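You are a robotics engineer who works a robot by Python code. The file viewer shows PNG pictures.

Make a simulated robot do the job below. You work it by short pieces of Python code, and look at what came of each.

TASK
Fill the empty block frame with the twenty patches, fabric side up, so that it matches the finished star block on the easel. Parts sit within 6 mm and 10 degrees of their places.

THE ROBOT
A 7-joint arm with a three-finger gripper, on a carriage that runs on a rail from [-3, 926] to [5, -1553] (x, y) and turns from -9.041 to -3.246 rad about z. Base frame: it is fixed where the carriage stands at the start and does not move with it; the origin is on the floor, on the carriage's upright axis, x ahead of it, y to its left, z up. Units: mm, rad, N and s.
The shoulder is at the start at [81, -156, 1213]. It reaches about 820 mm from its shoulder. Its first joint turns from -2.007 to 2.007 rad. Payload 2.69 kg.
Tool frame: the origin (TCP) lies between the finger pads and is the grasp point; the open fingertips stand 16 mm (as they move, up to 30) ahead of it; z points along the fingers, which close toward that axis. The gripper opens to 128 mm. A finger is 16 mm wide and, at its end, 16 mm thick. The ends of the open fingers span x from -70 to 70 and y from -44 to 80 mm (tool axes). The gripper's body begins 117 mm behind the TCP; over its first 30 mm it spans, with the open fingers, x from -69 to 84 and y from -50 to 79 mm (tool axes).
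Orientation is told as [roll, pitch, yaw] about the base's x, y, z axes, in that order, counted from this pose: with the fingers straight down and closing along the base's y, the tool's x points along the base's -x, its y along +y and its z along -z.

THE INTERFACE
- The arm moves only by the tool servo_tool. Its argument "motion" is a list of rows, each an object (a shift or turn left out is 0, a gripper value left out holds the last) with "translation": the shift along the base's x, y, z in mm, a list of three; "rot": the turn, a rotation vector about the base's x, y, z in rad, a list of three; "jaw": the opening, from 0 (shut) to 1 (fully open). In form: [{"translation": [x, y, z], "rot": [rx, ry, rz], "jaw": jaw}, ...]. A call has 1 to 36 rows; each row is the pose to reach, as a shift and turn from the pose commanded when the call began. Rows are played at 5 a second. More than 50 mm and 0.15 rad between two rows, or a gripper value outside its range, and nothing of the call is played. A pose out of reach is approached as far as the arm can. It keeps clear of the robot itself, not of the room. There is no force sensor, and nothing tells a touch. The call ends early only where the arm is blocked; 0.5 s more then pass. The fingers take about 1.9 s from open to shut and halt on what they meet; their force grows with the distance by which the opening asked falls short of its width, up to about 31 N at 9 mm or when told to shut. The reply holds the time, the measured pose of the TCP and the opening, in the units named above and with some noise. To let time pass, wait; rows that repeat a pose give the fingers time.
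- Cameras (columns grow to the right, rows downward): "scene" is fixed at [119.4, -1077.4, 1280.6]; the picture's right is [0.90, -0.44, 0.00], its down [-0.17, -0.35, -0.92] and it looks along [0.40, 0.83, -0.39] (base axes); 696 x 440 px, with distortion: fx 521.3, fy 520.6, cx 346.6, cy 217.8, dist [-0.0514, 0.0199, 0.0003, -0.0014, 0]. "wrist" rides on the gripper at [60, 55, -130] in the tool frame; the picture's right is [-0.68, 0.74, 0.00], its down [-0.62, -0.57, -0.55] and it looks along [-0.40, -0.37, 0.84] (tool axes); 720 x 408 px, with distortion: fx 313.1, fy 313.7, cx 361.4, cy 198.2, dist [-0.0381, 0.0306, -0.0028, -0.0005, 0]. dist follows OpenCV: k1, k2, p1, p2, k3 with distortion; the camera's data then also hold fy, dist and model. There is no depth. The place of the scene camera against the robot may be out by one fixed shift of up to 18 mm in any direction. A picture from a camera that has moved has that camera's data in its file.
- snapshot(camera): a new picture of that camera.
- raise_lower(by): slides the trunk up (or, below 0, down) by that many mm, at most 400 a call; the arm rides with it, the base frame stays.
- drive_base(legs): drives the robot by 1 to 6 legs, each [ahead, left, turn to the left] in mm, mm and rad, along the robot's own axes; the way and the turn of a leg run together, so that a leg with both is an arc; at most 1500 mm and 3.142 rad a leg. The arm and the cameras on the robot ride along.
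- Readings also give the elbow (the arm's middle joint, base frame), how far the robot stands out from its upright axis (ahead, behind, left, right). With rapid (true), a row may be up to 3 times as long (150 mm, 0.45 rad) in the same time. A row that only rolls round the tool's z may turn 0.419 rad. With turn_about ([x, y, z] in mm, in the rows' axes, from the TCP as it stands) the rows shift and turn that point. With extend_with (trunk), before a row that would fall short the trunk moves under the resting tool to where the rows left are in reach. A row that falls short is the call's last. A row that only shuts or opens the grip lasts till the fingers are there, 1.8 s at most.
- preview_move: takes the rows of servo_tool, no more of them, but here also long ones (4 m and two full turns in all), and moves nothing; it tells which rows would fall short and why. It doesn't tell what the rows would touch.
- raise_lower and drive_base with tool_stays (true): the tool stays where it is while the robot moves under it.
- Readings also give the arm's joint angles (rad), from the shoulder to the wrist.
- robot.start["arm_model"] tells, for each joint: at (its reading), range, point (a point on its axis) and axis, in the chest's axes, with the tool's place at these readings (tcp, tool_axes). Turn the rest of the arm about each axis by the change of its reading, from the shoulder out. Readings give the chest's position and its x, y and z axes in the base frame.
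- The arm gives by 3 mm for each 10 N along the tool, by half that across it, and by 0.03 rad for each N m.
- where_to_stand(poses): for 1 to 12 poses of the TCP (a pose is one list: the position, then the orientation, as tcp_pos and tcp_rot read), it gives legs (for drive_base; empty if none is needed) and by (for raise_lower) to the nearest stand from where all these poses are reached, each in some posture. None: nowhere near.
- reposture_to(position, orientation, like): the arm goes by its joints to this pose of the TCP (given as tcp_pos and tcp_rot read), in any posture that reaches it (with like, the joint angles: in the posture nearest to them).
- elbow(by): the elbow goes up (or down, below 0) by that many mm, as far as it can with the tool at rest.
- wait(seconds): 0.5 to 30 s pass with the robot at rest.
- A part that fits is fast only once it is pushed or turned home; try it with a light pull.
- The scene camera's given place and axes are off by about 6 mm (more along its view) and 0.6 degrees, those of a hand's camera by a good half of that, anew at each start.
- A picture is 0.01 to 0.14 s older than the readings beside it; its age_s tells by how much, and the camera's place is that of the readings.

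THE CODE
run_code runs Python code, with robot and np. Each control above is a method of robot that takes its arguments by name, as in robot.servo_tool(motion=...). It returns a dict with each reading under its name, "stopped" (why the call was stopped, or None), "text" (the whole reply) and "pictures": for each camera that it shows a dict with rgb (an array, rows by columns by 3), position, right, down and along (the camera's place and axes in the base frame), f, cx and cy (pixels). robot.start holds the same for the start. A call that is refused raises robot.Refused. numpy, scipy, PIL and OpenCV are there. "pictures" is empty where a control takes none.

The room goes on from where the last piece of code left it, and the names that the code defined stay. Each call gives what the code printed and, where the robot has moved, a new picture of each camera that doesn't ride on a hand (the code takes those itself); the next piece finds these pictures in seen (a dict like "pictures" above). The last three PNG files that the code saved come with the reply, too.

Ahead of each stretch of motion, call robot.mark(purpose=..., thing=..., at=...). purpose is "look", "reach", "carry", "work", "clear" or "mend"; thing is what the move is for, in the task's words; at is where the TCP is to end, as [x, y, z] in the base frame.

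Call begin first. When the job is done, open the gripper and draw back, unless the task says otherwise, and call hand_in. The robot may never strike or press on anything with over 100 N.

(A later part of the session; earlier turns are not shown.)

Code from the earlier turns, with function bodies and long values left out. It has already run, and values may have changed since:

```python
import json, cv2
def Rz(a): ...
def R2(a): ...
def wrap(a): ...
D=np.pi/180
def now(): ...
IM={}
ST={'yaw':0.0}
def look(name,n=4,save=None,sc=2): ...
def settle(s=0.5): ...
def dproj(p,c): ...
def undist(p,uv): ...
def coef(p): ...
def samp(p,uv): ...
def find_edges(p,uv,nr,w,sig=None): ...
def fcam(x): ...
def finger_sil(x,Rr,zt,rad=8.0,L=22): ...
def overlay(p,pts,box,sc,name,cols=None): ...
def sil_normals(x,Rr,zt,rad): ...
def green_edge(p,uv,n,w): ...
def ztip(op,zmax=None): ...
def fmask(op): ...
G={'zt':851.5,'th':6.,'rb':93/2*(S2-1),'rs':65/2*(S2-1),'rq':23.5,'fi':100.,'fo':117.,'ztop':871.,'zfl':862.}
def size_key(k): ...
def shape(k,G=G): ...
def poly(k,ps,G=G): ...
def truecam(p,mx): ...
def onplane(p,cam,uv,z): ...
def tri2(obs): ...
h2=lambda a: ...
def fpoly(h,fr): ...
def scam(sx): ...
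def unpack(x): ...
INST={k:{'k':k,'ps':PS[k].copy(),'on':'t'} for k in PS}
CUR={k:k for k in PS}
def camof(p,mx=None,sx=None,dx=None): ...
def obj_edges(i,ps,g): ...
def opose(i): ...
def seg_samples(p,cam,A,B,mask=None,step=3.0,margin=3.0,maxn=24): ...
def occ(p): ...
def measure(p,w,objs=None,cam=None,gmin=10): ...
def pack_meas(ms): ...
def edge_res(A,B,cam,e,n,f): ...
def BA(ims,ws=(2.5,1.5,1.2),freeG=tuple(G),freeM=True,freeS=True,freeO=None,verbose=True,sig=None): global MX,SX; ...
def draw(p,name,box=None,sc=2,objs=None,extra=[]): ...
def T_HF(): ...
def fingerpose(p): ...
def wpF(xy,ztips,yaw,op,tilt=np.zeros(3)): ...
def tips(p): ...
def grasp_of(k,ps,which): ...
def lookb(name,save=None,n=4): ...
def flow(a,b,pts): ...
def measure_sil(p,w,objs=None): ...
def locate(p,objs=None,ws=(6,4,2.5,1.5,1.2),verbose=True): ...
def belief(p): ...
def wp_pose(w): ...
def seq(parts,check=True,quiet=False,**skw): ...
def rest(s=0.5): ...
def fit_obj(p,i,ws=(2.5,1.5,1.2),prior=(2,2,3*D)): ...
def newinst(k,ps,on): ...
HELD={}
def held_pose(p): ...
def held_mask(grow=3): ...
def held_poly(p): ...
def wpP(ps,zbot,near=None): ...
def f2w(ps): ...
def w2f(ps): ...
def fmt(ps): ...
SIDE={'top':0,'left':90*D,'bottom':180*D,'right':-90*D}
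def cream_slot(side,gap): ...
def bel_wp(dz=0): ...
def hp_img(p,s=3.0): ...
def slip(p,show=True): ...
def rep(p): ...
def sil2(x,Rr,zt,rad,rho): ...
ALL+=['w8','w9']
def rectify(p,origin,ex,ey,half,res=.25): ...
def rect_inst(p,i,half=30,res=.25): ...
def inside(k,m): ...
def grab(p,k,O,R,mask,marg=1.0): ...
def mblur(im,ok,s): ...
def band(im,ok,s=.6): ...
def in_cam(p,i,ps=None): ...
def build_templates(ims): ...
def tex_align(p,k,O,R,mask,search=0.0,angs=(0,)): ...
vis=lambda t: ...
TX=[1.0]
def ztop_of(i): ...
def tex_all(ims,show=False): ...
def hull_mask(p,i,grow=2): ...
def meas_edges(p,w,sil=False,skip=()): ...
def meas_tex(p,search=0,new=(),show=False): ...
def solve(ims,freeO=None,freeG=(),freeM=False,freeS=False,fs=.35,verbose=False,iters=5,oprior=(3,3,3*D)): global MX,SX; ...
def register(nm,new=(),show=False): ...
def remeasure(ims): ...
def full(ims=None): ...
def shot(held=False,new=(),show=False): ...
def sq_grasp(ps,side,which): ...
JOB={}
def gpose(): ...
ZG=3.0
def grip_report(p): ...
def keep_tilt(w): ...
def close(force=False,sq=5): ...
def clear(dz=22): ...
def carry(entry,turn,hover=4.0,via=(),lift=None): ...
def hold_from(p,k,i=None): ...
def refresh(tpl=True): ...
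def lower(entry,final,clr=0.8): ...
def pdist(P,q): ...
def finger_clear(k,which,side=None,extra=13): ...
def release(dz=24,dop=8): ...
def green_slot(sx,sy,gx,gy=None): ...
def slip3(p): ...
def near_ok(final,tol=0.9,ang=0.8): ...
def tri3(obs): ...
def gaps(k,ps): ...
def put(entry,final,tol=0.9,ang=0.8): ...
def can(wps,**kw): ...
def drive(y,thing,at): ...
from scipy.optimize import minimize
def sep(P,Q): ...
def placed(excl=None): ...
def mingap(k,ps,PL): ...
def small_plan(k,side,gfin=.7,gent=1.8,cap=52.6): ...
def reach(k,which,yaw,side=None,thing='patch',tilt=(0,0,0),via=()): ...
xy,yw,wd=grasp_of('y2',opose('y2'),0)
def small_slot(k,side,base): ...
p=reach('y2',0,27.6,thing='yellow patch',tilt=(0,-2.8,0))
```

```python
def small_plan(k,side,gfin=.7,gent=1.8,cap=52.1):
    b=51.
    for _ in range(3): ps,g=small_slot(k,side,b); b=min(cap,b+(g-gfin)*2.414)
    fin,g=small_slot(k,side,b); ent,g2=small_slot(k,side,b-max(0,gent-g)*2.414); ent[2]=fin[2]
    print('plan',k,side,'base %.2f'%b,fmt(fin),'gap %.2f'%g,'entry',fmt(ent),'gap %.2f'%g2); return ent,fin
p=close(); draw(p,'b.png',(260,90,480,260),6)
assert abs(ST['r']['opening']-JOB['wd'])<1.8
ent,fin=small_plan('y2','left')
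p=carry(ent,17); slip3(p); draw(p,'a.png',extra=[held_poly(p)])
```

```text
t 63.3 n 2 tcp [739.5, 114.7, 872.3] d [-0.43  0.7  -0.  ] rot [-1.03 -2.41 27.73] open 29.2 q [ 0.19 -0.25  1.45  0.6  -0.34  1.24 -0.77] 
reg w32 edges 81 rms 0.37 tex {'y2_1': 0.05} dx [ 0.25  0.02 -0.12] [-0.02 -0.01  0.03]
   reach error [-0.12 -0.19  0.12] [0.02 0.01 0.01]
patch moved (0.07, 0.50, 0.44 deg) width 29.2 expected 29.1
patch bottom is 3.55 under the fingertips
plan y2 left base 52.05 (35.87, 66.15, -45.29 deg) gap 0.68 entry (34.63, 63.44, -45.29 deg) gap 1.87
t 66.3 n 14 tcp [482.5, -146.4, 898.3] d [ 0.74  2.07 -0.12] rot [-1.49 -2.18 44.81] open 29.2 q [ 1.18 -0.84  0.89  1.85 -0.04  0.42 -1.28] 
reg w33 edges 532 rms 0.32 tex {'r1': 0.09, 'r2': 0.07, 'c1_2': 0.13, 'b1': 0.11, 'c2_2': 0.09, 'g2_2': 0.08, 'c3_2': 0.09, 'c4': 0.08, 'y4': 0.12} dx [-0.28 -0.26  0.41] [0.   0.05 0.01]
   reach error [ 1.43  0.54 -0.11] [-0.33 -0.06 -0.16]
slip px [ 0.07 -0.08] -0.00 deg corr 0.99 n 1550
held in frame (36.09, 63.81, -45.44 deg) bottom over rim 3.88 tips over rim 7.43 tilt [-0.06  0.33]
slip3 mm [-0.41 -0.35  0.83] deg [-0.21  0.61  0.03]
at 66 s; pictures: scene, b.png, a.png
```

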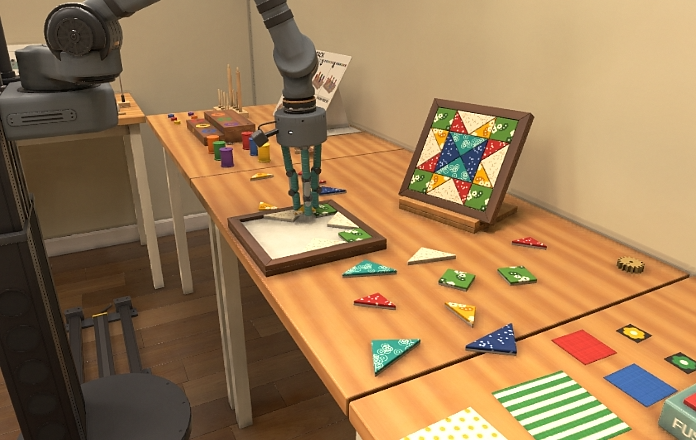

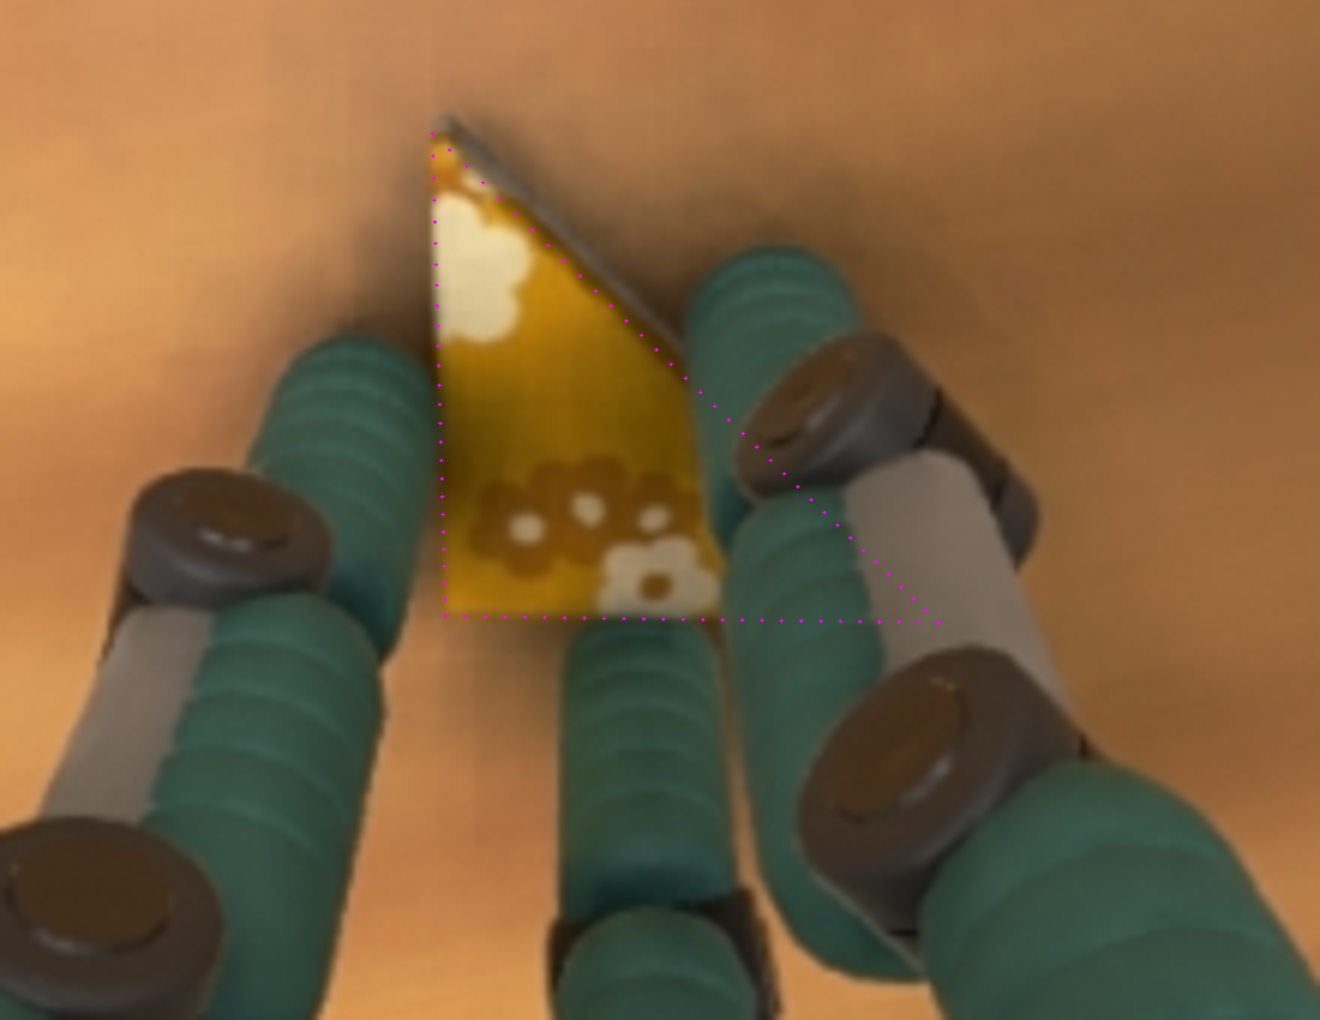

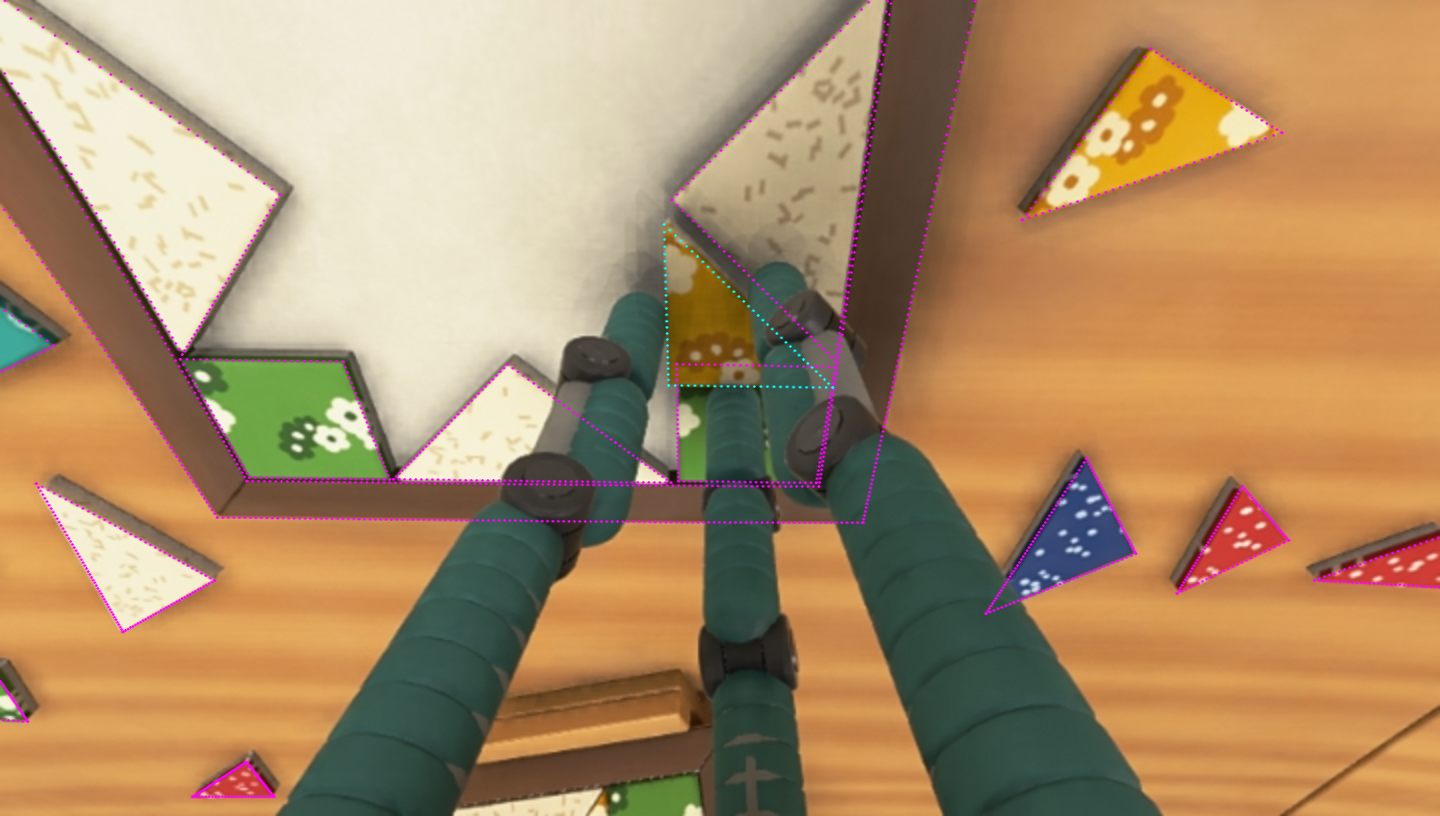

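```python
def put(entry,final,tol=0.9,ang=0.8,clr=0.8):
    k=HELD['k']; print('entry gaps',gaps(k,entry),'final gaps',gaps(k,final))
    p=lower(entry,final,clr); print('  gaps now',gaps(k,JOB['at']))
    if not near_ok(final,tol,ang):
        draw(p,'a.png',extra=[held_poly(p)]); raise RuntimeError('not released')
    p=release(); print('  gaps',gaps(k,w2f(opose(CUR[k])))); draw(p,'a.png'); return p
p=put(ent,fin,clr=1.6)
for w in range(3): print(w,finger_clear('y1',w),finger_clear('r1',w),finger_clear('r2',w))
```

```text
entry gaps {'wall': 3.39, 'g1': 1.93, 'c2': 1.73} final gaps {'wall': 0.68, 'g1': 0.7, 'c2': 0.68}
t 67.4 n 5 tcp [481.8, -145.5, 893.1] d [-1.13  0.06  0.63] rot [-1.49 -2.18 44.92] open 29.2 q [ 1.18 -0.85  0.91  1.85 -0.03  0.4  -1.27] 
reg w34 edges 501 rms 0.32 tex {'r1': 0.06, 'r2': 0.06, 'g1_2': 0.13, 'c1_2': 0.13, 'b1': 0.1, 'c2_2': 0.09, 'g2_2': 0.08, 'c3_2': 0.09, 'c4': 0.1, 'y4': 0.13} dx [0.06 0.79 0.26] [-0.02  0.01 -0.08]
   reach error [-0.49  0.12  0.43] [-0.02  0.01 -0.14]
slip px [ 0.08 -0.09] 0.01 deg corr 0.99 n 1550
held in frame (35.37, 66.30, -45.43 deg) bottom over rim -1.53 tips over rim 2.02 tilt [-0.05  0.36]
  wanted (35.87, 66.15, -45.29 deg)
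  gaps now {'wall': 0.57, 'g1': 1.24, 'c2': 0.15}
t 69.1 n 5 tcp [480.5, -145.1, 916.8] d [-1.94  0.34 -0.1 ] rot [-1.49 -2.18 44.92] open 37.2 q [ 1.17 -0.84  0.83  1.88 -0.05  0.46 -1.28] 
reg w35 edges 569 rms 0.31 tex {'r1': 0.08, 'y2_2': 0.0, 'r2': 0.06, 'g1_2': 0.07, 'c1_2': 0.12, 'b1': 0.08, 'c2_2': 0.09, 'g2_2': 0.06, 'c3_2': 0.08, 't1': 0.07, 'c4': 0.07, 'y4': 0.11} dx [0.45 0.34 0.29] [-0.    0.06  0.03]
   reach error [-1.59  0.11 -0.86] [0.02 0.03 0.01]
PLACED y2_2 (35.15, 66.33, -45.01 deg) drift (-0.22, 0.04, 0.42 deg)
  gaps {'wall': 0.43, 'g1': 1.35, 'c2': 0.21}
0 (np.float64(-176.5), [(85.1, 'r1'), (77.7, 'r1'), (121.1, 'r1')]) (np.float64(-92.7), [(65.8, 'r2'), (58.2, 'y1'), (29.4, 'r2')]) (np.float64(-175.0), [(7.3, 'b1'), (21.9, 'r1'), (52.7, 'r1')])
1 (np.float64(63.5), [(121.1, 'r1'), (85.1, 'r1'), (77.7, 'r1')]) (np.float64(147.3), [(29.4, 'r2'), (65.8, 'r2'), (58.2, 'y1')]) (np.float64(65.0), [(52.7, 'r1'), (7.3, 'b1'), (21.9, 'r1')])
2 (np.float64(-56.5), [(77.7, 'r1'), (121.1, 'r1'), (85.1, 'r1')]) (np.float64(27.3), [(58.2, 'y1'), (29.4, 'r2'), (65.8, 'r2')]) (np.float64(-55.0), [(21.9, 'r1'), (52.7, 'r1'), (7.3, 'b1')])
at 69 s; pictures: scene, a.png
```

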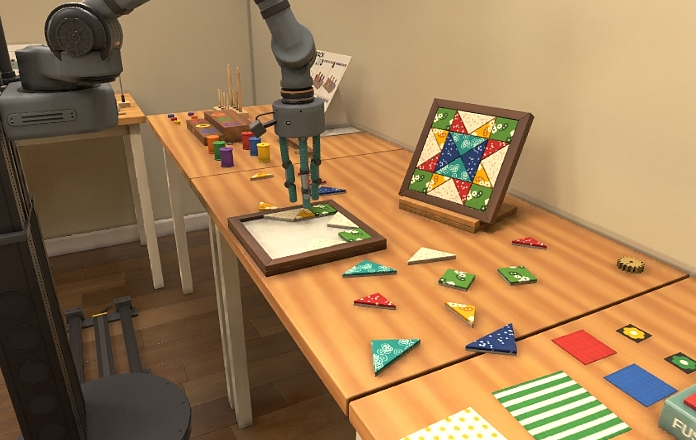

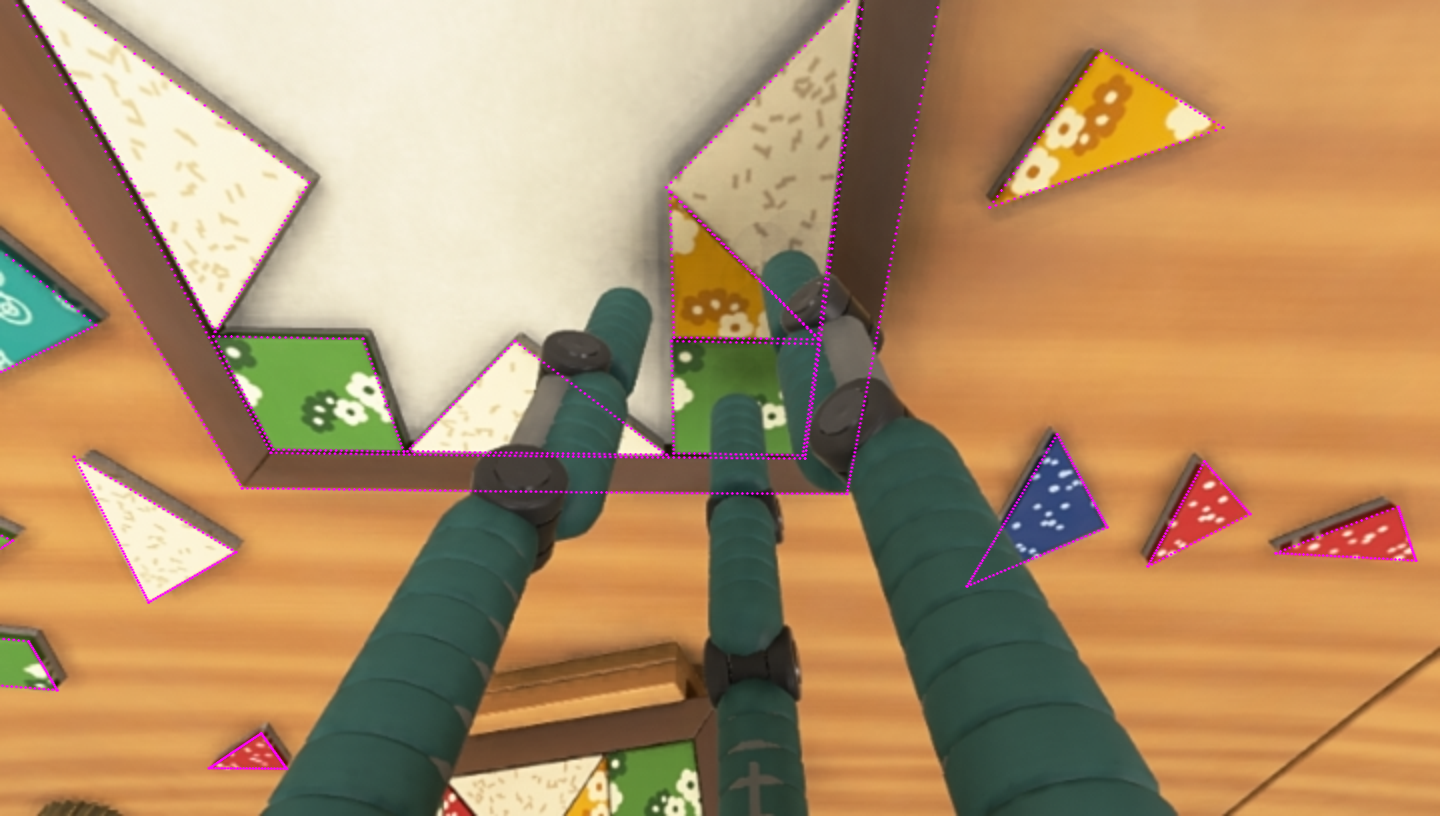

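```python
NAME={'r':'red patch','y':'yellow patch','c':'cream patch','g':'green patch','t':'teal patch','b':'blue patch'}
def take(k,which,yaw,side=None,**kw):
    reach(k,which,yaw,side=side,thing=NAME[k[0]],**kw); p=close()
    if abs(ST['r']['opening']-JOB['wd'])>1.8: draw(p,'b.png'); raise RuntimeError('grip width')
    return p
def turn_to(ps): return wrap(f2w(ps)[2]-opose(HELD['i'])[2])/D
def carry_ok(p):
    x,cc=slip(p,False)
    if np.abs(x[:2]).max()>.5 or abs(x[2])>.4*D or cc<.85: draw(p,'b.png',extra=[held_poly(p)]); raise RuntimeError('slipped')
def do_small(k,which,yaw,side,**kw):
    take(k,which,yaw,**kw); ent,fin=small_plan(k,side); p=carry(ent,turn_to(ent)); carry_ok(p)
    refresh(); ent,fin=small_plan(k,side); return put(ent,fin)
p=do_small('r1',2,27.3,'top')
```

```text
t 71.8 n 13 tcp [604.7, 164.0, 874.3] d [-0.21  1.17  1.83] rot [ 0.17  0.17 27.56] open 42.7 q [ 0.56 -0.86  1.09  1.45 -0.17  0.7  -0.36] 
reg w36 edges 268 rms 0.31 tex {'r1': 0.03, 'r2': 0.03, 'b1': 0.05} dx [ 0.33  0.7  -0.13] [0.07 0.   0.03]
   reach error [-0.23  0.2   1.26] [0.25 0.01 0.22]
tips off by [-0.28  0.19] yaw 0.25 over table 4.87 tilt [-0.01  0.25]
t 73.2 n 4 tcp [604.3, 163.3, 871.6] d [-0.66  0.47 -0.27] rot [ 0.17  0.06 27.56] open 29.1 q [ 0.56 -0.86  1.09  1.45 -0.17  0.69 -0.36] 
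reg w37 edges 225 rms 0.29 tex {'r1_1': 0.03, 'r2': 0.01, 'b1': 0.06} dx [-0.32 -0.67  1.13] [-0.01  0.11 -0.08]
   reach error [ 0.08 -0.42 -0.77] [-0.11 -0.11  0.23]
patch moved (0.17, -0.74, 2.97 deg) width 29.1 expected 29.1
patch bottom is 2.23 under the fingertips
plan r1 top base 52.10 (66.20, 35.43, 135.44 deg) gap 0.66 entry (63.46, 34.57, 135.44 deg) gap 2.35
t 76.2 n 14 tcp [510.7, -175.7, 898.3] d [-0.73  0.42  1.2 ] rot [  0.     0.34 -16.73] open 29.1 q [ 1.09 -0.71  0.99  1.61 -0.16  0.63 -0.25] 
reg w38 edges 350 rms 0.30 tex {'y2_2': 0.06, 'g1_2': 0.07, 'c1_2': 0.03, 'c2_2': 0.12, 'g2_2': 0.07, 'c3_2': 0.13} dx [ 0.78 -0.15  0.21] [ 0.02 -0.08 -0.05]
   reach error [ 0.27 -0.79  0.18] [-0.1   0.33 -0.23]
slip px [-0.01  0.05] -0.14 deg corr 0.99 n 1243
held in frame (63.58, 33.73, 135.21 deg) bottom over rim 4.18 tips over rim 6.42 tilt [0.33 0.1 ]
n 21029 edge med 0.131 {'zt': 839.61, 'th': 7.14, 'rb': 20.31, 'rs': 14.11, 'rq': 24.56, 'fi': 100.79, 'fo': 119.39, 'ztop': 861.66, 'zfl': 853.38}
MX [0.28 2.43 1.07] [-0.22 -0.12  0.11] dx sd [0.65 0.65 0.55 0.05 0.06 0.07]
patch bottom is 2.27 under the fingertips
plan r1 top base 52.00 (66.11, 35.42, 135.44 deg) gap 0.72 entry (63.51, 34.66, 135.44 deg) gap 2.27
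entry gaps {'wall': 3.32, 'y2': 3.55, 'g1': 1.82, 'c3': 2.04} final gaps {'wall': 0.72, 'y2': 3.86, 'g1': 1.04, 'c3': 0.74}
t 77.3 n 5 tcp [514.9, -173.3, 891.3] d [ 0.67  1.85 -0.33] rot [  0.     0.34 -16.73] open 29.1 q [ 1.08 -0.7   1.01  1.6  -0.16  0.63 -0.25] 
reg w39 edges 350 rms 0.33 tex {'y2_2': 0.01, 'g1_2': 0.04, 'c1_2': 0.03, 'c2_2': 0.06, 'g2_2': 0.04, 'c3_2': 0.1} dx [-0.49  1.16  0.22] [-0.06 -0.02 -0.01]
   reach error [-0.09 -0.18 -0.01] [ 0.02  0.02 -0.25]
slip px [-0.01  0.06] -0.14 deg corr 0.99 n 1243
held in frame (66.05, 35.25, 135.20 deg) bottom over rim -1.48 tips over rim 0.79 tilt [0.34 0.08]
  wanted (66.11, 35.42, 135.44 deg)
  gaps now {'wall': 0.72, 'y2': 3.94, 'g1': 1.36, 'c3': 0.81}
t 78.9 n 5 tcp [514.1, -174.6, 915.5] d [-0.04  0.74 -0.12] rot [  0.23   0.17 -16.39] open 37.2 q [ 1.08 -0.7   0.94  1.62 -0.16  0.68 -0.28] 
reg w40 edges 426 rms 0.34 tex {'r1_2': 0.0, 'y2_2': 0.03, 'g1_2': 0.06, 'c1_2': 0.04, 'c2_2': 0.07, 'g2_2': 0.06, 'c3_2': 0.22} dx [ 0.42  0.41 -0.5 ] [-0.02  0.02  0.02]
   reach error [ 0.24  0.19 -0.24] [ 0.21 -0.25  0.35]
PLACED r1_2 (65.63, 35.75, 134.54 deg) drift (-0.42, 0.50, -0.66 deg)
  gaps {'wall': 0.98, 'y2': 3.29, 'g1': 1.25, 'c3': 1.47}
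at 79 s; pictures: scene, a.png
```

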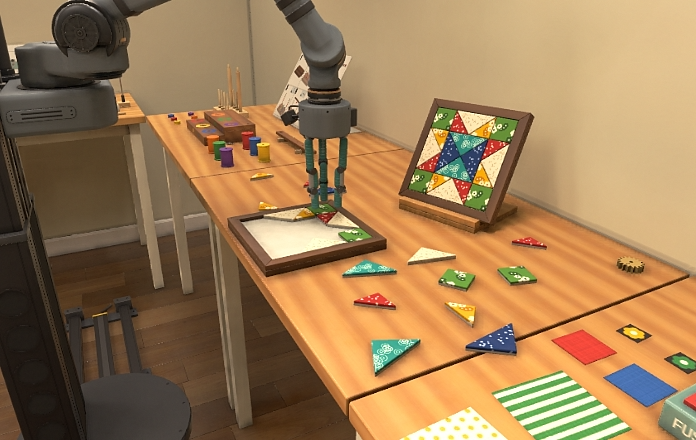

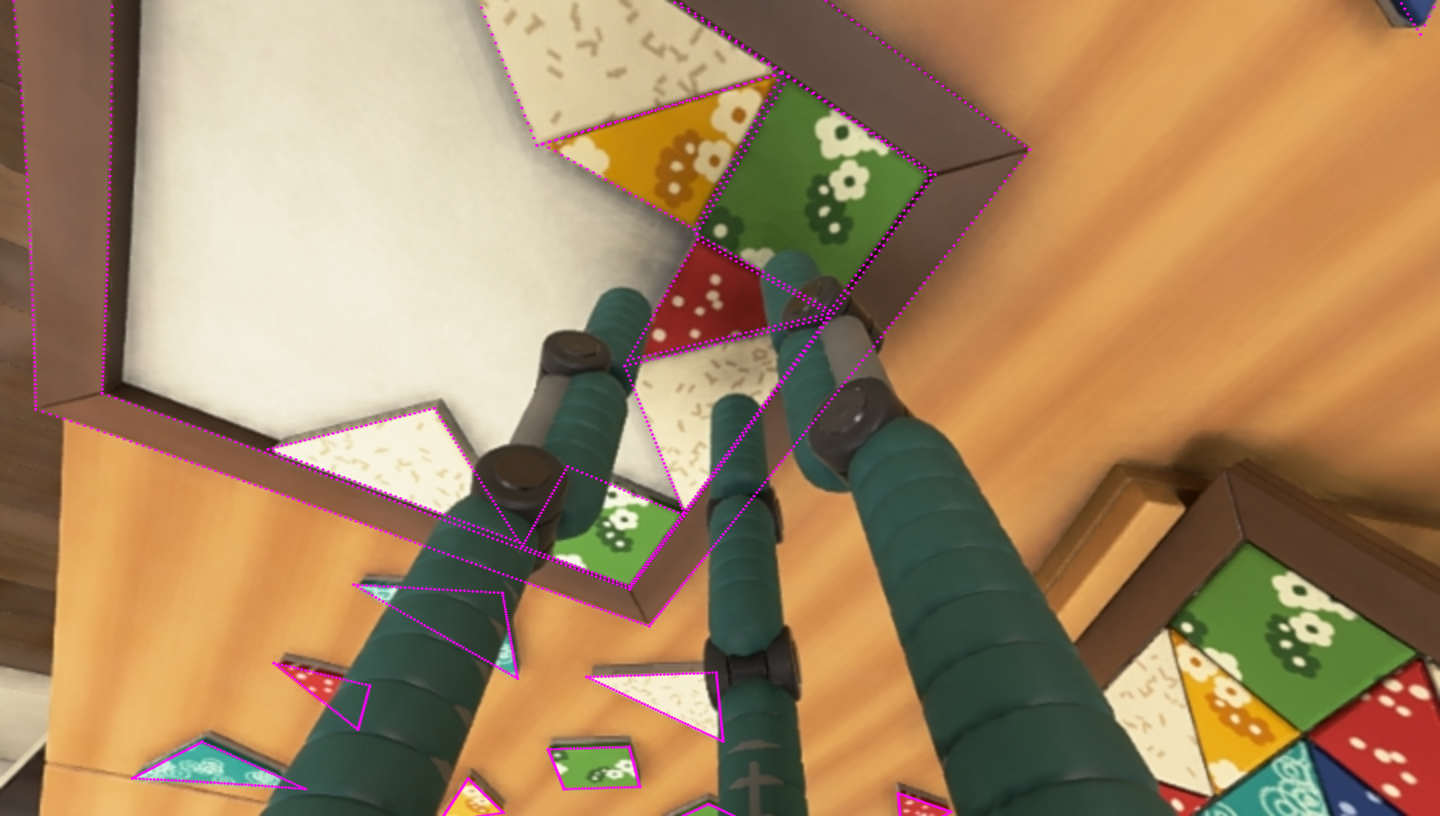

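```python
def reach(k,which,yaw,side=None,thing='patch',tilt=(0,0,0),via=(),extra=13):
    JOB.clear(); tv=np.array(tilt,float)*D; JOB.update(k=k,which=which,side=side,yaw=yaw*D,thing=thing,tilt=tv)
    xy,yw,wd=gpose(); assert abs(yw-yaw*D)<12*D,(yw/D,yaw)
    end=wpF(xy,G['zt']+ZG+.25,yw,wd,tv); robot.mark(purpose='reach',thing=thing,at=[float(v) for v in end[0]])
    wps=list(via)+[wpF(xy,G['ztop']+22,yw,wd,tv),wpF(xy,G['zt']+ZG+8,yw,wd,tv)]
    seq([('move',wps,dict(rnd=14,op=wd+extra)),('move',[end]),('hold',2)])
    p=shot(new=[CUR[k]]); grip_report(p); return p
def close(force=False,sq=5):
    k=JOB['k']; xy,yw,wd=gpose(); o,dy,z=JOB['off']; parts=[]
    if force or np.linalg.norm(o)>2.5 or abs(dy)>2 or not 2.2<z<4.2: parts=[('move',[keep_tilt(wpF(xy,G['zt']+ZG+.2,yw,wd))]),('hold',1)]
    seq(parts+[('jaw',wd-sq),('hold',1)])
    i=newinst(k,opose(CUR[k]),'t'); old=opose(i).copy(); p=shot(new=[i]); print('patch moved',fmt(opose(i)-old),'width',ST['r']['opening'],'expected %.1f'%wd)
    JOB['wd']=wd; hold_from(p,k); return p
p=do_small('y1',2,-56.5,'top')
```

```text
t 81.9 n 14 tcp [488.3, 199.5, 872.8] d [-0.52  3.1   0.77] rot [  0.17   0.17 -56.32] open 42.5 q [ 0.65 -1.19  0.96  1.91 -0.07  0.31  1.44] 
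reg w41 edges 164 rms 0.35 tex {'y1': 0.06, 'r2': 0.06} dx [ 0.03 -0.   -0.49] [0.09 0.01 0.02]
   reach error [-1.15  1.95  1.13] [ 0.01 -0.05  0.16]
tips off by [-1.19  2.29] yaw 0.41 over table 4.38 tilt [0.05 0.01]
t 83.4 n 4 tcp [490.3, 196.5, 871.1] d [ 1.45  0.44 -0.88] rot [  0.06   0.17 -56.95] open 28.8 q [ 0.66 -1.18  0.97  1.9  -0.07  0.31  1.43] 
reg w42 edges 157 rms 0.31 tex {'y1_1': 0.03, 'r2': 0.05} dx [ 0.53 -1.01  0.03] [ 0.09 -0.01 -0.  ]
   reach error [ 0.55 -0.4  -0.55] [ 0.04  0.03 -0.16]
patch moved (0.13, -0.61, 1.35 deg) width 28.8 expected 29.1
patch bottom is 2.67 under the fingertips
plan y1 top base 51.75 (65.86, -36.36, -135.13 deg) gap 0.70 entry (63.21, -35.26, -135.13 deg) gap 1.80
t 87.9 n 22 tcp [515.2, -246.9, 897.0] d [ 2.1  -1.38 -0.48] rot [-0.23  0.17 73.97] open 28.8 q [ 1.09 -0.56  1.06  1.41 -0.21  0.78 -2.01] 
reg w43 edges 433 rms 0.33 tex {'y2_2': 0.04, 'g1_2': 0.05, 'c1_2': 0.04, 'c2_2': 0.07, 'g2_2': 0.03, 't1': 0.03, 'c4': 0.08, 'r3': 0.14, 'y4': 0.05} dx [-0.29  0.83  0.1 ] [ 0.13 -0.02  0.06]
   reach error [ 2.39 -2.22 -0.89] [-0.1  -0.42 -0.22]
slip px [ 0.29 -0.15] 1.72 deg corr 0.99 n 1202
held in frame (65.75, -37.55, -135.35 deg) bottom over rim 3.11 tips over rim 5.78 tilt [-0.42  0.1 ]
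Traceback (most recent call last):
  File "code50", line 15, in <module>
    p=do_small('y1',2,-56.5,'top')
  File "code49", line 12, in do_small
    take(k,which,yaw,**kw); ent,fin=small_plan(k,side); p=carry(ent,turn_to(ent)); carry_ok(p)
                                                                                   ~~~~~~~~^^^
  File "code49", line 10, in carry_ok
    if np.abs(x[:2]).max()>.5 or abs(x[2])>.4*D or cc<.85: draw(p,'b.png',extra=[held_poly(p)]); raise RuntimeError('slipped')
                                                                                                 ^^^^^^^^^^^^^^^^^^^^^^^^^^^^^
RuntimeError: slipped
at 88 s; pictures: scene, b.png
```

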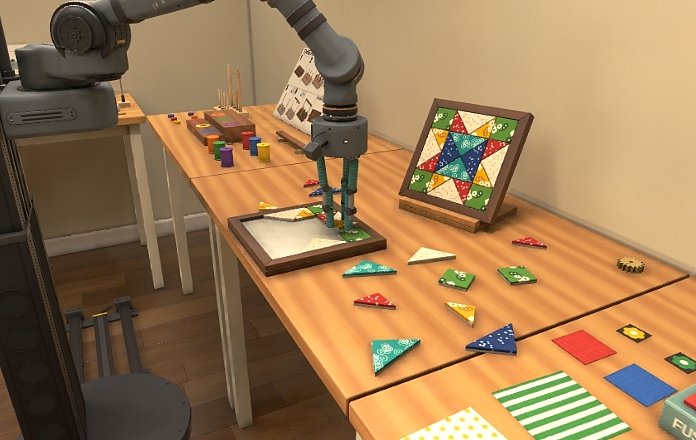

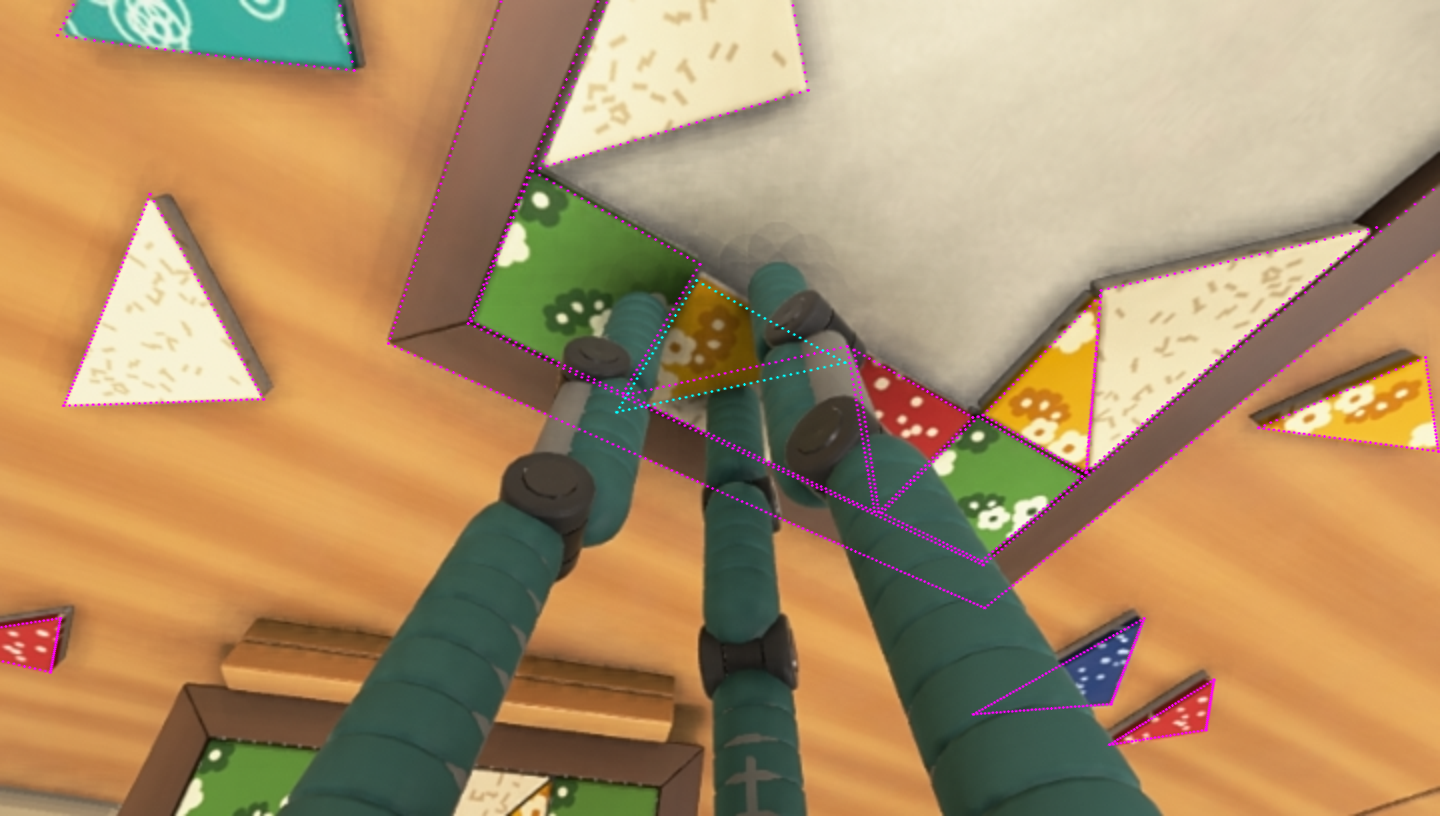

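```python
_hold0=hold_from
def hold_from(p,k,i=None):
    d=HELD.get('d') if HELD.get('img') is p else None
    _hold0(p,k,i); HELD['t0']=HELD['t'].copy(); HELD['R0']=HELD['R'].copy(); HELD['d']=np.zeros(3) if d is None else d; apply_d()
def apply_d():
    d=HELD['d']; HELD['t']=HELD['t0']+HELD['R0'][:,:2]@d[:2]; HELD['R']=HELD['R0']@Rz(d[2])
def slip(p,show=True):
    """planar shift of the held patch since the grasp picture; updates the pose in the hand"""
    a=HELD['img']; k=HELD['k']; R=HELD['R0']; O=HELD['t0']+R[:,2]*TX[0]; m=fmask(a['opening'])
    im,ok,mm=grab(a,k,O,R,m); x=HELD['d'].copy(); st=np.r_[.15,.15,.005]
    ok&=cv2.erode(grab(p,k,O+R[:,:2]@x[:2],R@Rz(x[2]),m)[1].astype(np.uint8),np.ones((3,3),np.uint8))>0
    A=band(im,ok); e=cv2.erode(ok.astype(np.uint8),np.ones((5,5),np.uint8))>0
    def f(x):
        B=band(grab(p,k,O+R[:,:2]@x[:2],R@Rz(x[2]),m)[0],ok)[e]; B=B*np.sqrt((A[e]**2).sum(0)/(B**2).sum(0)); return (B-A[e]).ravel()
    for it in range(6):
        r=f(x); J=np.array([(f(x+st*np.eye(3)[j])-f(x-st*np.eye(3)[j]))/(2*st[j]) for j in range(3)]).T; x=x-np.linalg.lstsq(J,r,rcond=None)[0]
    cc=np.corrcoef(f(x)+A[e].ravel(),A[e].ravel())[0,1]
    if cc>.85: HELD['d']=x; apply_d()
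    o=tex_align(p,k,HELD['t']+R[:,2]*TX[0],HELD['R'],m)
    if show: print('in-hand shift',fmt(x),'corr %.2f'%cc,'| template says',fmt(o['d']) if o else None)
    return x,cc
def carry_ok(p):
    x,cc=slip(p,False)
    if np.abs(x[:2]).max()>1.2 or abs(x[2])>4*D or cc<.85: draw(p,'b.png',extra=[held_poly(p)]); raise RuntimeError('slipped')
refresh(); p=IM[ALL[-1]]; slip(p); rep(p); draw(p,'b.png',(280,110,450,230),9,objs=[],extra=[held_poly(p)])
```

```text
n 22806 edge med 0.132 {'zt': 839.61, 'th': 7.14, 'rb': 20.3, 'rs': 14.11, 'rq': 24.56, 'fi': 100.79, 'fo': 119.39, 'ztop': 861.67, 'zfl': 853.42}
MX [0.26 2.45 1.07] [-0.23 -0.13  0.09] dx sd [0.62 0.67 0.53 0.05 0.06 0.06]
patch bottom is 2.64 under the fingertips
in-hand shift (-0.02, -0.15, -1.75 deg) corr 0.99 | template says (0.01, 0.01, 0.11 deg)
held in frame (65.65, -37.43, -137.10 deg) bottom over rim 3.16 tips over rim 5.79 tilt [-0.4   0.12]
at 88 s; pictures: b.png
```

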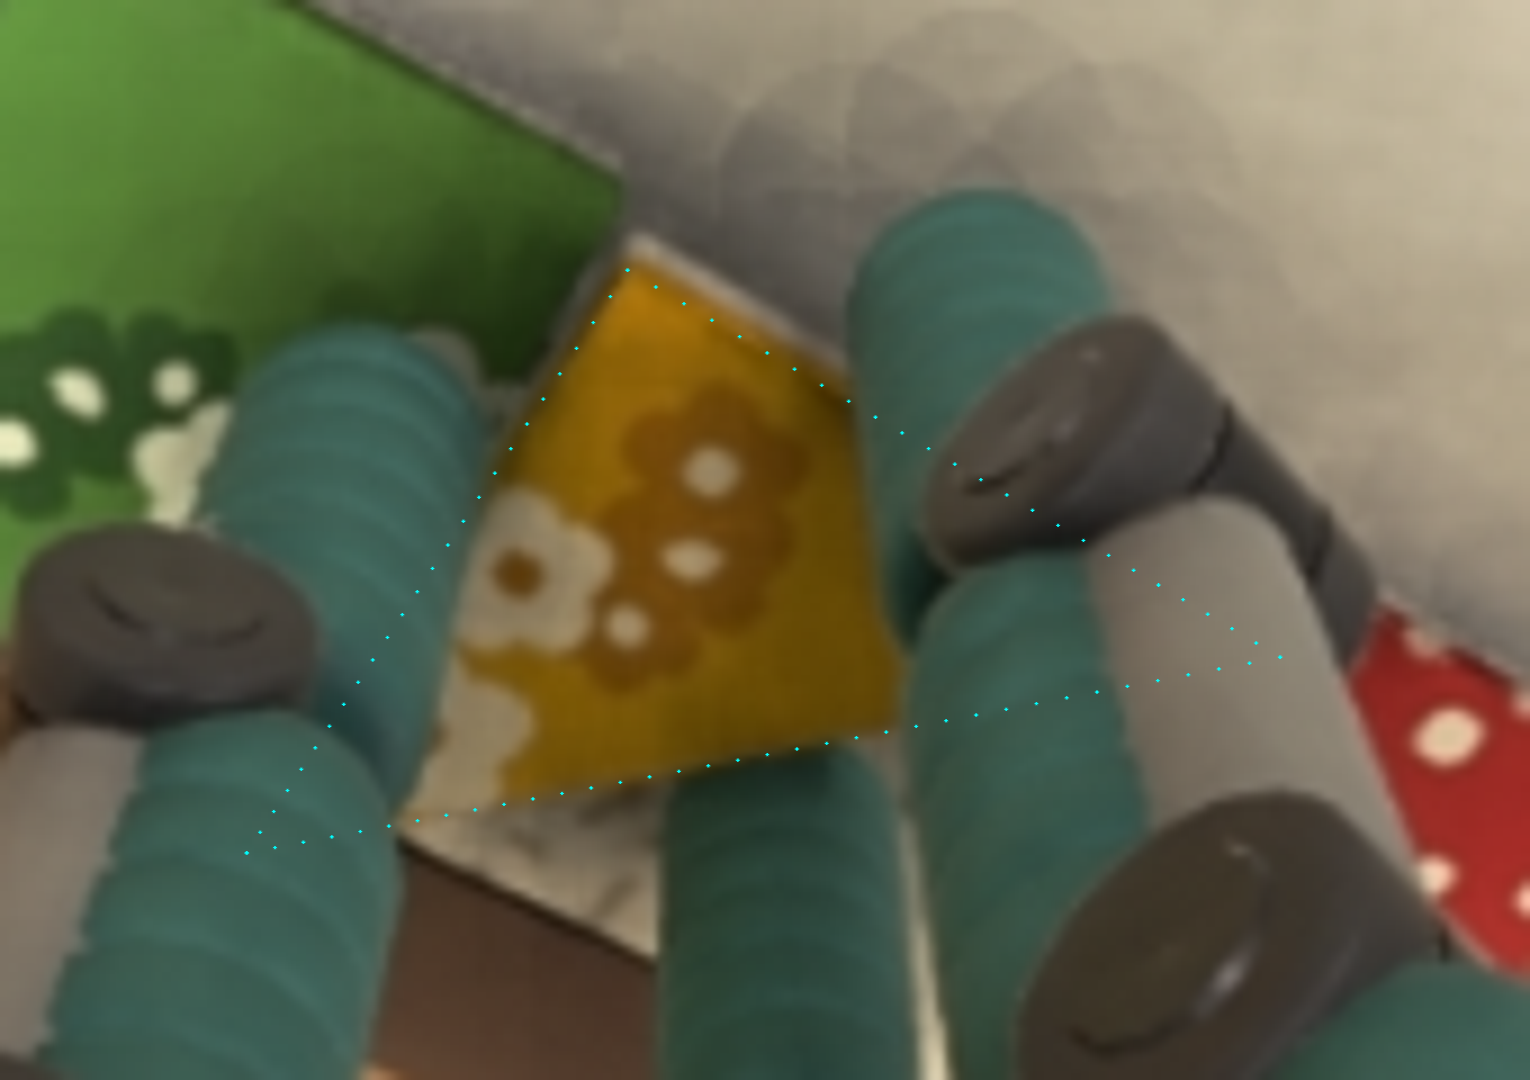

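```python
def lower(entry,final,clr=0.8):
    zb=G['ztop']+clr-HELD['under']; parts=[]
    if entry is not None: parts=[('move',[keep_tilt(wpP(f2w(entry),G['ztop']+1.5))]),('move',[keep_tilt(wpP(f2w(entry),zb))])]
    if entry is None or np.abs(entry-final).max()>1e-6: parts+=[('move',[keep_tilt(wpP(f2w(final),zb))])]
    seq(parts+[('hold',2)])
    p=shot(held=True); slip(p); JOB['at']=rep(p); print('  wanted',fmt(final)); return p
ent,fin=small_plan('y1','top'); p=put(ent,fin,clr=0.7)
```

```text
plan y1 top base 51.73 (65.84, -36.36, -135.09 deg) gap 0.69 entry (63.15, -35.19, -135.09 deg) gap 1.82
entry gaps {'wall': 3.6, 'r1': 3.6, 'g2': 1.87, 'c3': 1.77} final gaps {'wall': 0.91, 'r1': 4.11, 'g2': 0.71, 'c3': 0.69}
t 89.0 n 5 tcp [514.5, -245.1, 891.9] d [-1.22  1.57  0.38] rot [ 0.29  0.23 76.09] open 28.8 q [ 1.09 -0.56  1.08  1.4  -0.21  0.78 -2.05] 
reg w44 edges 379 rms 0.22 tex {'y2_2': 0.05, 'g1_2': 0.03, 'c1_2': 0.03, 'c2_2': 0.06, 'g2_2': 0.04, 'c4': 0.05, 'y4': 0.02} dx [0.05 0.55 0.76] [-0.08 -0.06 -0.13]
   reach error [-0.73  1.01  0.09] [0.2  0.46 0.01]
in-hand shift (-0.00, -0.15, -1.65 deg) corr 0.99 | template says (0.01, 0.01, 0.08 deg)
held in frame (64.87, -35.24, -134.99 deg) bottom over rim -1.85 tips over rim 0.79 tilt [ 0.07 -0.09]
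  wanted (65.84, -36.36, -135.09 deg)
  gaps now {'wall': 1.85, 'r1': 3.02, 'g2': 1.81, 'c3': 0.52}
Traceback (most recent call last):
  File "code52", line 8, in <module>
    ent,fin=small_plan('y1','top'); p=put(ent,fin,clr=0.7)
                                      ~~~^^^^^^^^^^^^^^^^^
  File "code48", line 6, in put
    draw(p,'a.png',extra=[held_poly(p)]); raise RuntimeError('not released')
                                          ^^^^^^^^^^^^^^^^^^^^^^^^^^^^^^^^^^
RuntimeError: not released
at 89 s; pictures: scene, a.png
```

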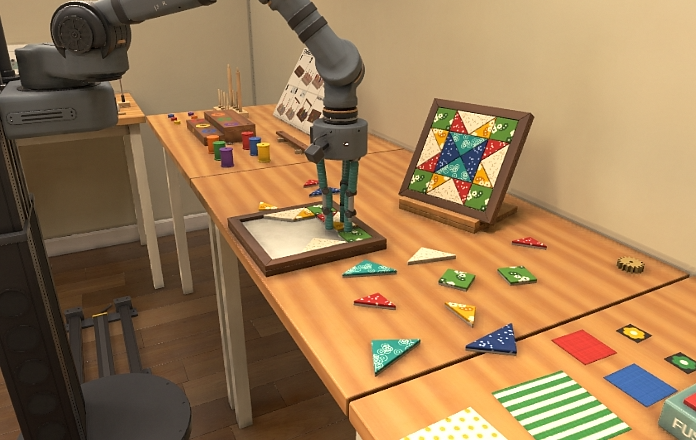

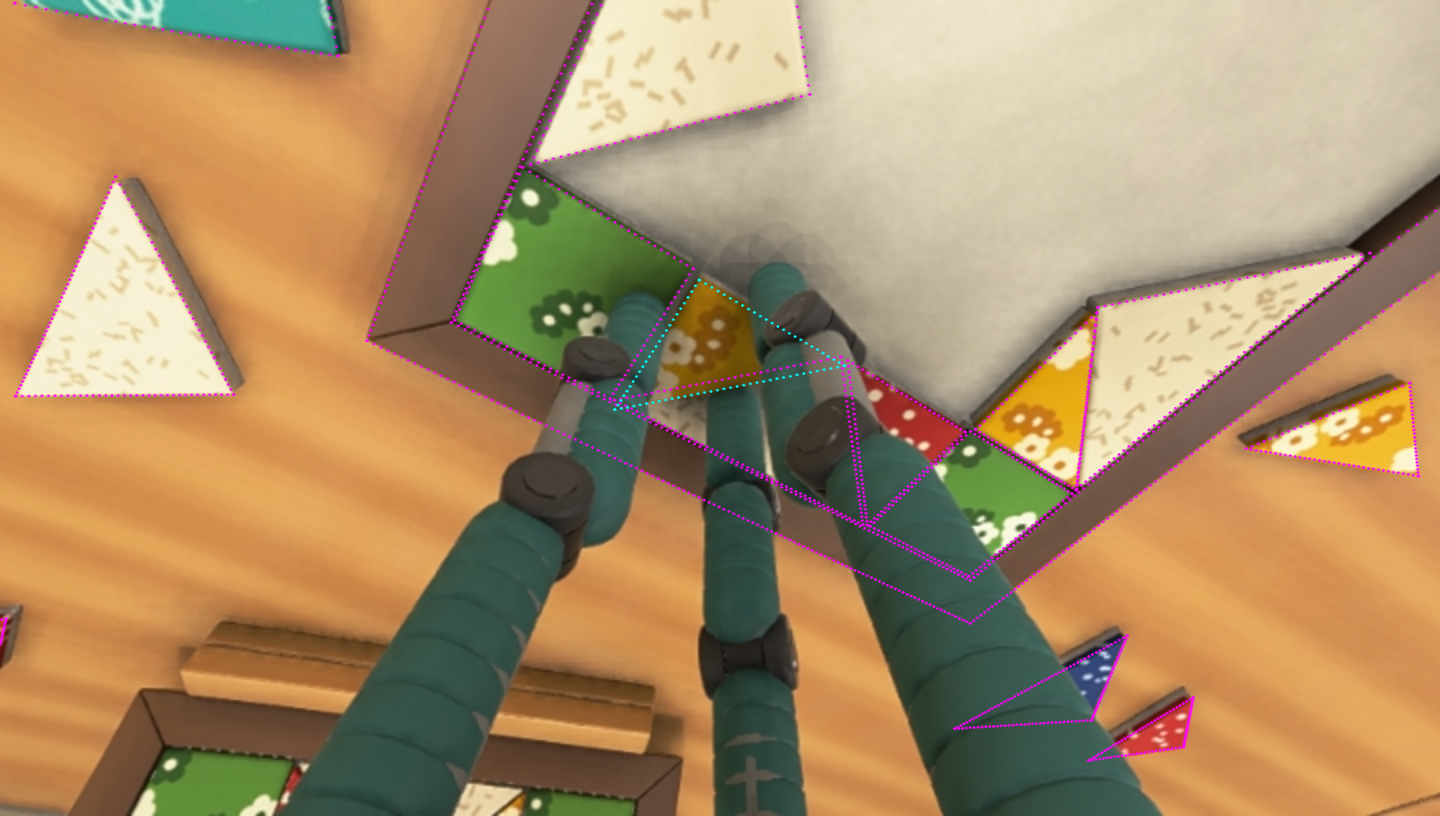

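```python
def put(entry,final,tol=0.9,ang=0.9,clr=0.8,tries=2):
    k=HELD['k']
    if entry is not None: print('entry gaps',gaps(k,entry),'final gaps',gaps(k,final))
    p=lower(entry,final,clr); print('  gaps now',gaps(k,JOB['at']))
    for n in range(tries-1):
        if near_ok(final,tol,ang) or tips(p)[0][2]-G['ztop']-HELD['under']>-.7: break
        p=lower(None,final,clr); print('  gaps now',gaps(k,JOB['at']))
    if not near_ok(final,tol,ang):
        draw(p,'a.png',extra=[held_poly(p)]); raise RuntimeError('not released')
    p=release(); print('  gaps',gaps(k,w2f(opose(CUR[k])))); draw(p,'a.png'); return p
p=put(None,fin,clr=0.7,tries=1); draw(p,'c.png')
p=do_small('r2',1,65,'right')
```

```text
t 89.7 n 3 tcp [514.7, -246.9, 893.2] d [-1.27 -0.13  1.68] rot [ 0.29  0.23 76.09] open 28.8 q [ 1.09 -0.56  1.08  1.39 -0.21  0.78 -2.05] 
reg w45 edges 379 rms 0.26 tex {'y2_2': 0.03, 'g1_2': 0.02, 'c1_2': 0.04, 'c2_2': 0.06, 'g2_2': 0.03, 'c4': 0.05, 'y4': 0.02} dx [ 0.32 -0.9   0.16] [-0.05 -0.09 -0.02]
   reach error [0.13 0.56 0.13] [ 0.   -0.    0.09]
in-hand shift (-0.01, -0.15, -1.67 deg) corr 0.99 | template says (0.01, 0.01, 0.08 deg)
held in frame (65.98, -35.81, -135.02 deg) bottom over rim -1.80 tips over rim 0.84 tilt [ 0.07 -0.09]
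  wanted (65.84, -36.36, -135.09 deg)
  gaps now {'wall': 0.74, 'r1': 3.6, 'g2': 1.25, 'c3': 0.15}
t 91.1 n 5 tcp [512.6, -247.4, 916.3] d [-3.5  -1.19  0.64] rot [ 0.17  0.23 75.97] open 36.2 q [ 1.09 -0.56  1.02  1.41 -0.22  0.83 -2.06] 
reg w46 edges 427 rms 0.25 tex {'y1_2': 0.0, 'y2_2': 0.05, 'g1_2': 0.05, 'c1_2': 0.06, 'c2_2': 0.05, 'g2_2': 0.03, 'c3_2': 0.28, 't1': 0.02, 'c4': 0.06, 'r3': 0.09, 'y4': 0.04} dx [-0.08  0.44  0.22] [-0.03 -0.15 -0.  ]
   reach error [-1.   -1.12  0.69] [-0.05 -0.13 -0.07]
PLACED y1_2 (65.68, -35.96, -134.60 deg) drift (-0.30, -0.15, 0.42 deg)
  gaps {'wall': 0.94, 'r1': 3.79, 'g2': 0.99, 'c3': 0.22}
t 93.8 n 13 tcp [594.4, 83.4, 870.9] d [ 0.73  1.22 -1.13] rot [ 0.11  0.11 65.03] open 42.3 q [ 0.72 -0.9   1.08  1.5  -0.17  0.65 -1.13] 
reg w47 edges 166 rms 0.31 tex {'r2': 0.01, 'b1': 0.06} dx [-0.54  0.33 -0.04] [-0.04  0.05 -0.  ]
   reach error [ 1.13  1.24 -1.15] [0.01 0.01 0.08]
tips off by [1.16 1.27] yaw 0.03 over table 2.10 tilt [-0.01  0.01]
t 95.2 n 4 tcp [592.3, 83.1, 872.5] d [-1.34  0.94  0.52] rot [ 0.11  0.11 65.03] open 29.0 q [ 0.73 -0.9   1.07  1.51 -0.17  0.64 -1.13] 
reg w48 edges 132 rms 0.30 tex {'r2_1': 0.02, 'b1': 0.07} dx [-0.27 -0.5   0.49] [-0.05  0.05  0.07]
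   reach error [-0.9  -0.67  0.5 ] [-0.01 -0.05  0.01]
patch moved (-0.68, -0.51, -0.31 deg) width 29.0 expected 29.1
patch bottom is 3.70 under the fingertips
plan r2 right base 50.71 (36.26, -64.82, 45.14 deg) gap 0.70 entry (35.02, -62.16, 45.14 deg) gap 1.83
t 98.2 n 14 tcp [483.8, -271.0, 899.3] d [-1.55  2.34  0.76] rot [ 0.29  0.23 16.44] open 29.0 q [ 1.09 -0.48  1.03  1.47 -0.2   0.76 -1.09] 
reg w49 edges 501 rms 0.25 tex {'r1_2': 0.02, 'y2_2': 0.04, 'g1_2': 0.04, 'c1_2': 0.09, 'c2_2': 0.05, 'g2_2': 0.13, 'c3_2': 0.16, 't1': 0.02, 'c4': 0.06, 'r4': 0.09} dx [ 0.32 -0.99 -0.37] [-0.07 -0.09 -0.06]
   reach error [0.35 0.1  1.18] [0.09 0.   0.11]
in-hand shift (-0.03, -0.00, -0.00 deg) corr 1.00 | template says (0.02, -0.00, -0.07 deg)
held in frame (35.35, -62.05, 45.25 deg) bottom over rim 5.18 tips over rim 8.89 tilt [ 0.   -0.09]
n 25109 edge med 0.131 {'zt': 839.58, 'th': 7.15, 'rb': 20.29, 'rs': 14.11, 'rq': 24.56, 'fi': 100.79, 'fo': 119.39, 'ztop': 861.65, 'zfl': 853.42}
MX [0.25 2.46 1.06] [-0.22 -0.12  0.1 ] dx sd [0.59 0.67 0.52 0.05 0.07 0.06]
patch bottom is 3.70 under the fingertips
plan r2 right base 50.68 (36.29, -64.79, 45.06 deg) gap 0.70 entry (35.02, -62.13, 45.06 deg) gap 1.84
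entry gaps {'wall': 4.61, 'y1': 2.53, 'c1': 1.7, 'g2': 1.98} final gaps {'wall': 1.95, 'y1': 1.38, 'c1': 0.7, 'g2': 0.71}
t 99.3 n 5 tcp [485.7, -275.0, 891.8] d [-0.97  0.97  0.2 ] rot [ 0.17  0.17 15.87] open 29.0 q [ 1.13 -0.53  1.07  1.42 -0.2   0.76 -1.08] 
reg w50 edges 490 rms 0.22 tex {'y1_2': 0.22, 'r1_2': 0.01, 'y2_2': 0.05, 'g1_2': 0.03, 'c1_2': 0.07, 'g2_2': 0.23, 'c3_2': 0.11, 't1': 0.06, 'c4': 0.04, 'r4': 0.04} dx [-1.71  0.4  -0.62] [-0.06 -0.01  0.01]
   reach error [ 0.01  0.33 -0.37] [ 0.03  0.02 -0.26]
in-hand shift (-0.03, -0.00, -0.03 deg) corr 1.00 | template says (0.02, -0.00, -0.06 deg)
held in frame (36.30, -64.46, 44.78 deg) bottom over rim -3.26 tips over rim 0.43 tilt [ 0.   -0.12]
  wanted (36.29, -64.79, 45.06 deg)
  gaps now {'wall': 2.21, 'y1': 1.22, 'c1': 0.77, 'g2': 0.76}
t 100.9 n 5 tcp [487.0, -275.1, 915.3] d [0.32 0.54 0.07] rot [ 0.17  0.17 15.99] open 37.1 q [ 1.13 -0.53  1.    1.44 -0.21  0.81 -1.09] 
reg w51 edges 530 rms 0.26 tex {'r1_2': 0.02, 'y2_2': 0.04, 'r2_2': 0.0, 'g1_2': 0.04, 'c1_2': 0.07, 'g2_2': 0.18, 'c3_2': 0.1, 't1': 0.05, 'c4': 0.02, 'r4': 0.04} dx [-0.71  0.13  0.31] [ 0.02 -0.03 -0.03]
   reach error [ 0.19  0.29 -0.31] [-0.07  0.    0.01]
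PLACED r2_2 (36.36, -64.10, 45.55 deg) drift (0.06, 0.36, 0.77 deg)
  gaps {'wall': 2.77, 'y1': 1.32, 'c1': 1.44, 'g2': 0.35}
at 101 s; pictures: scene, c.png, a.png
```

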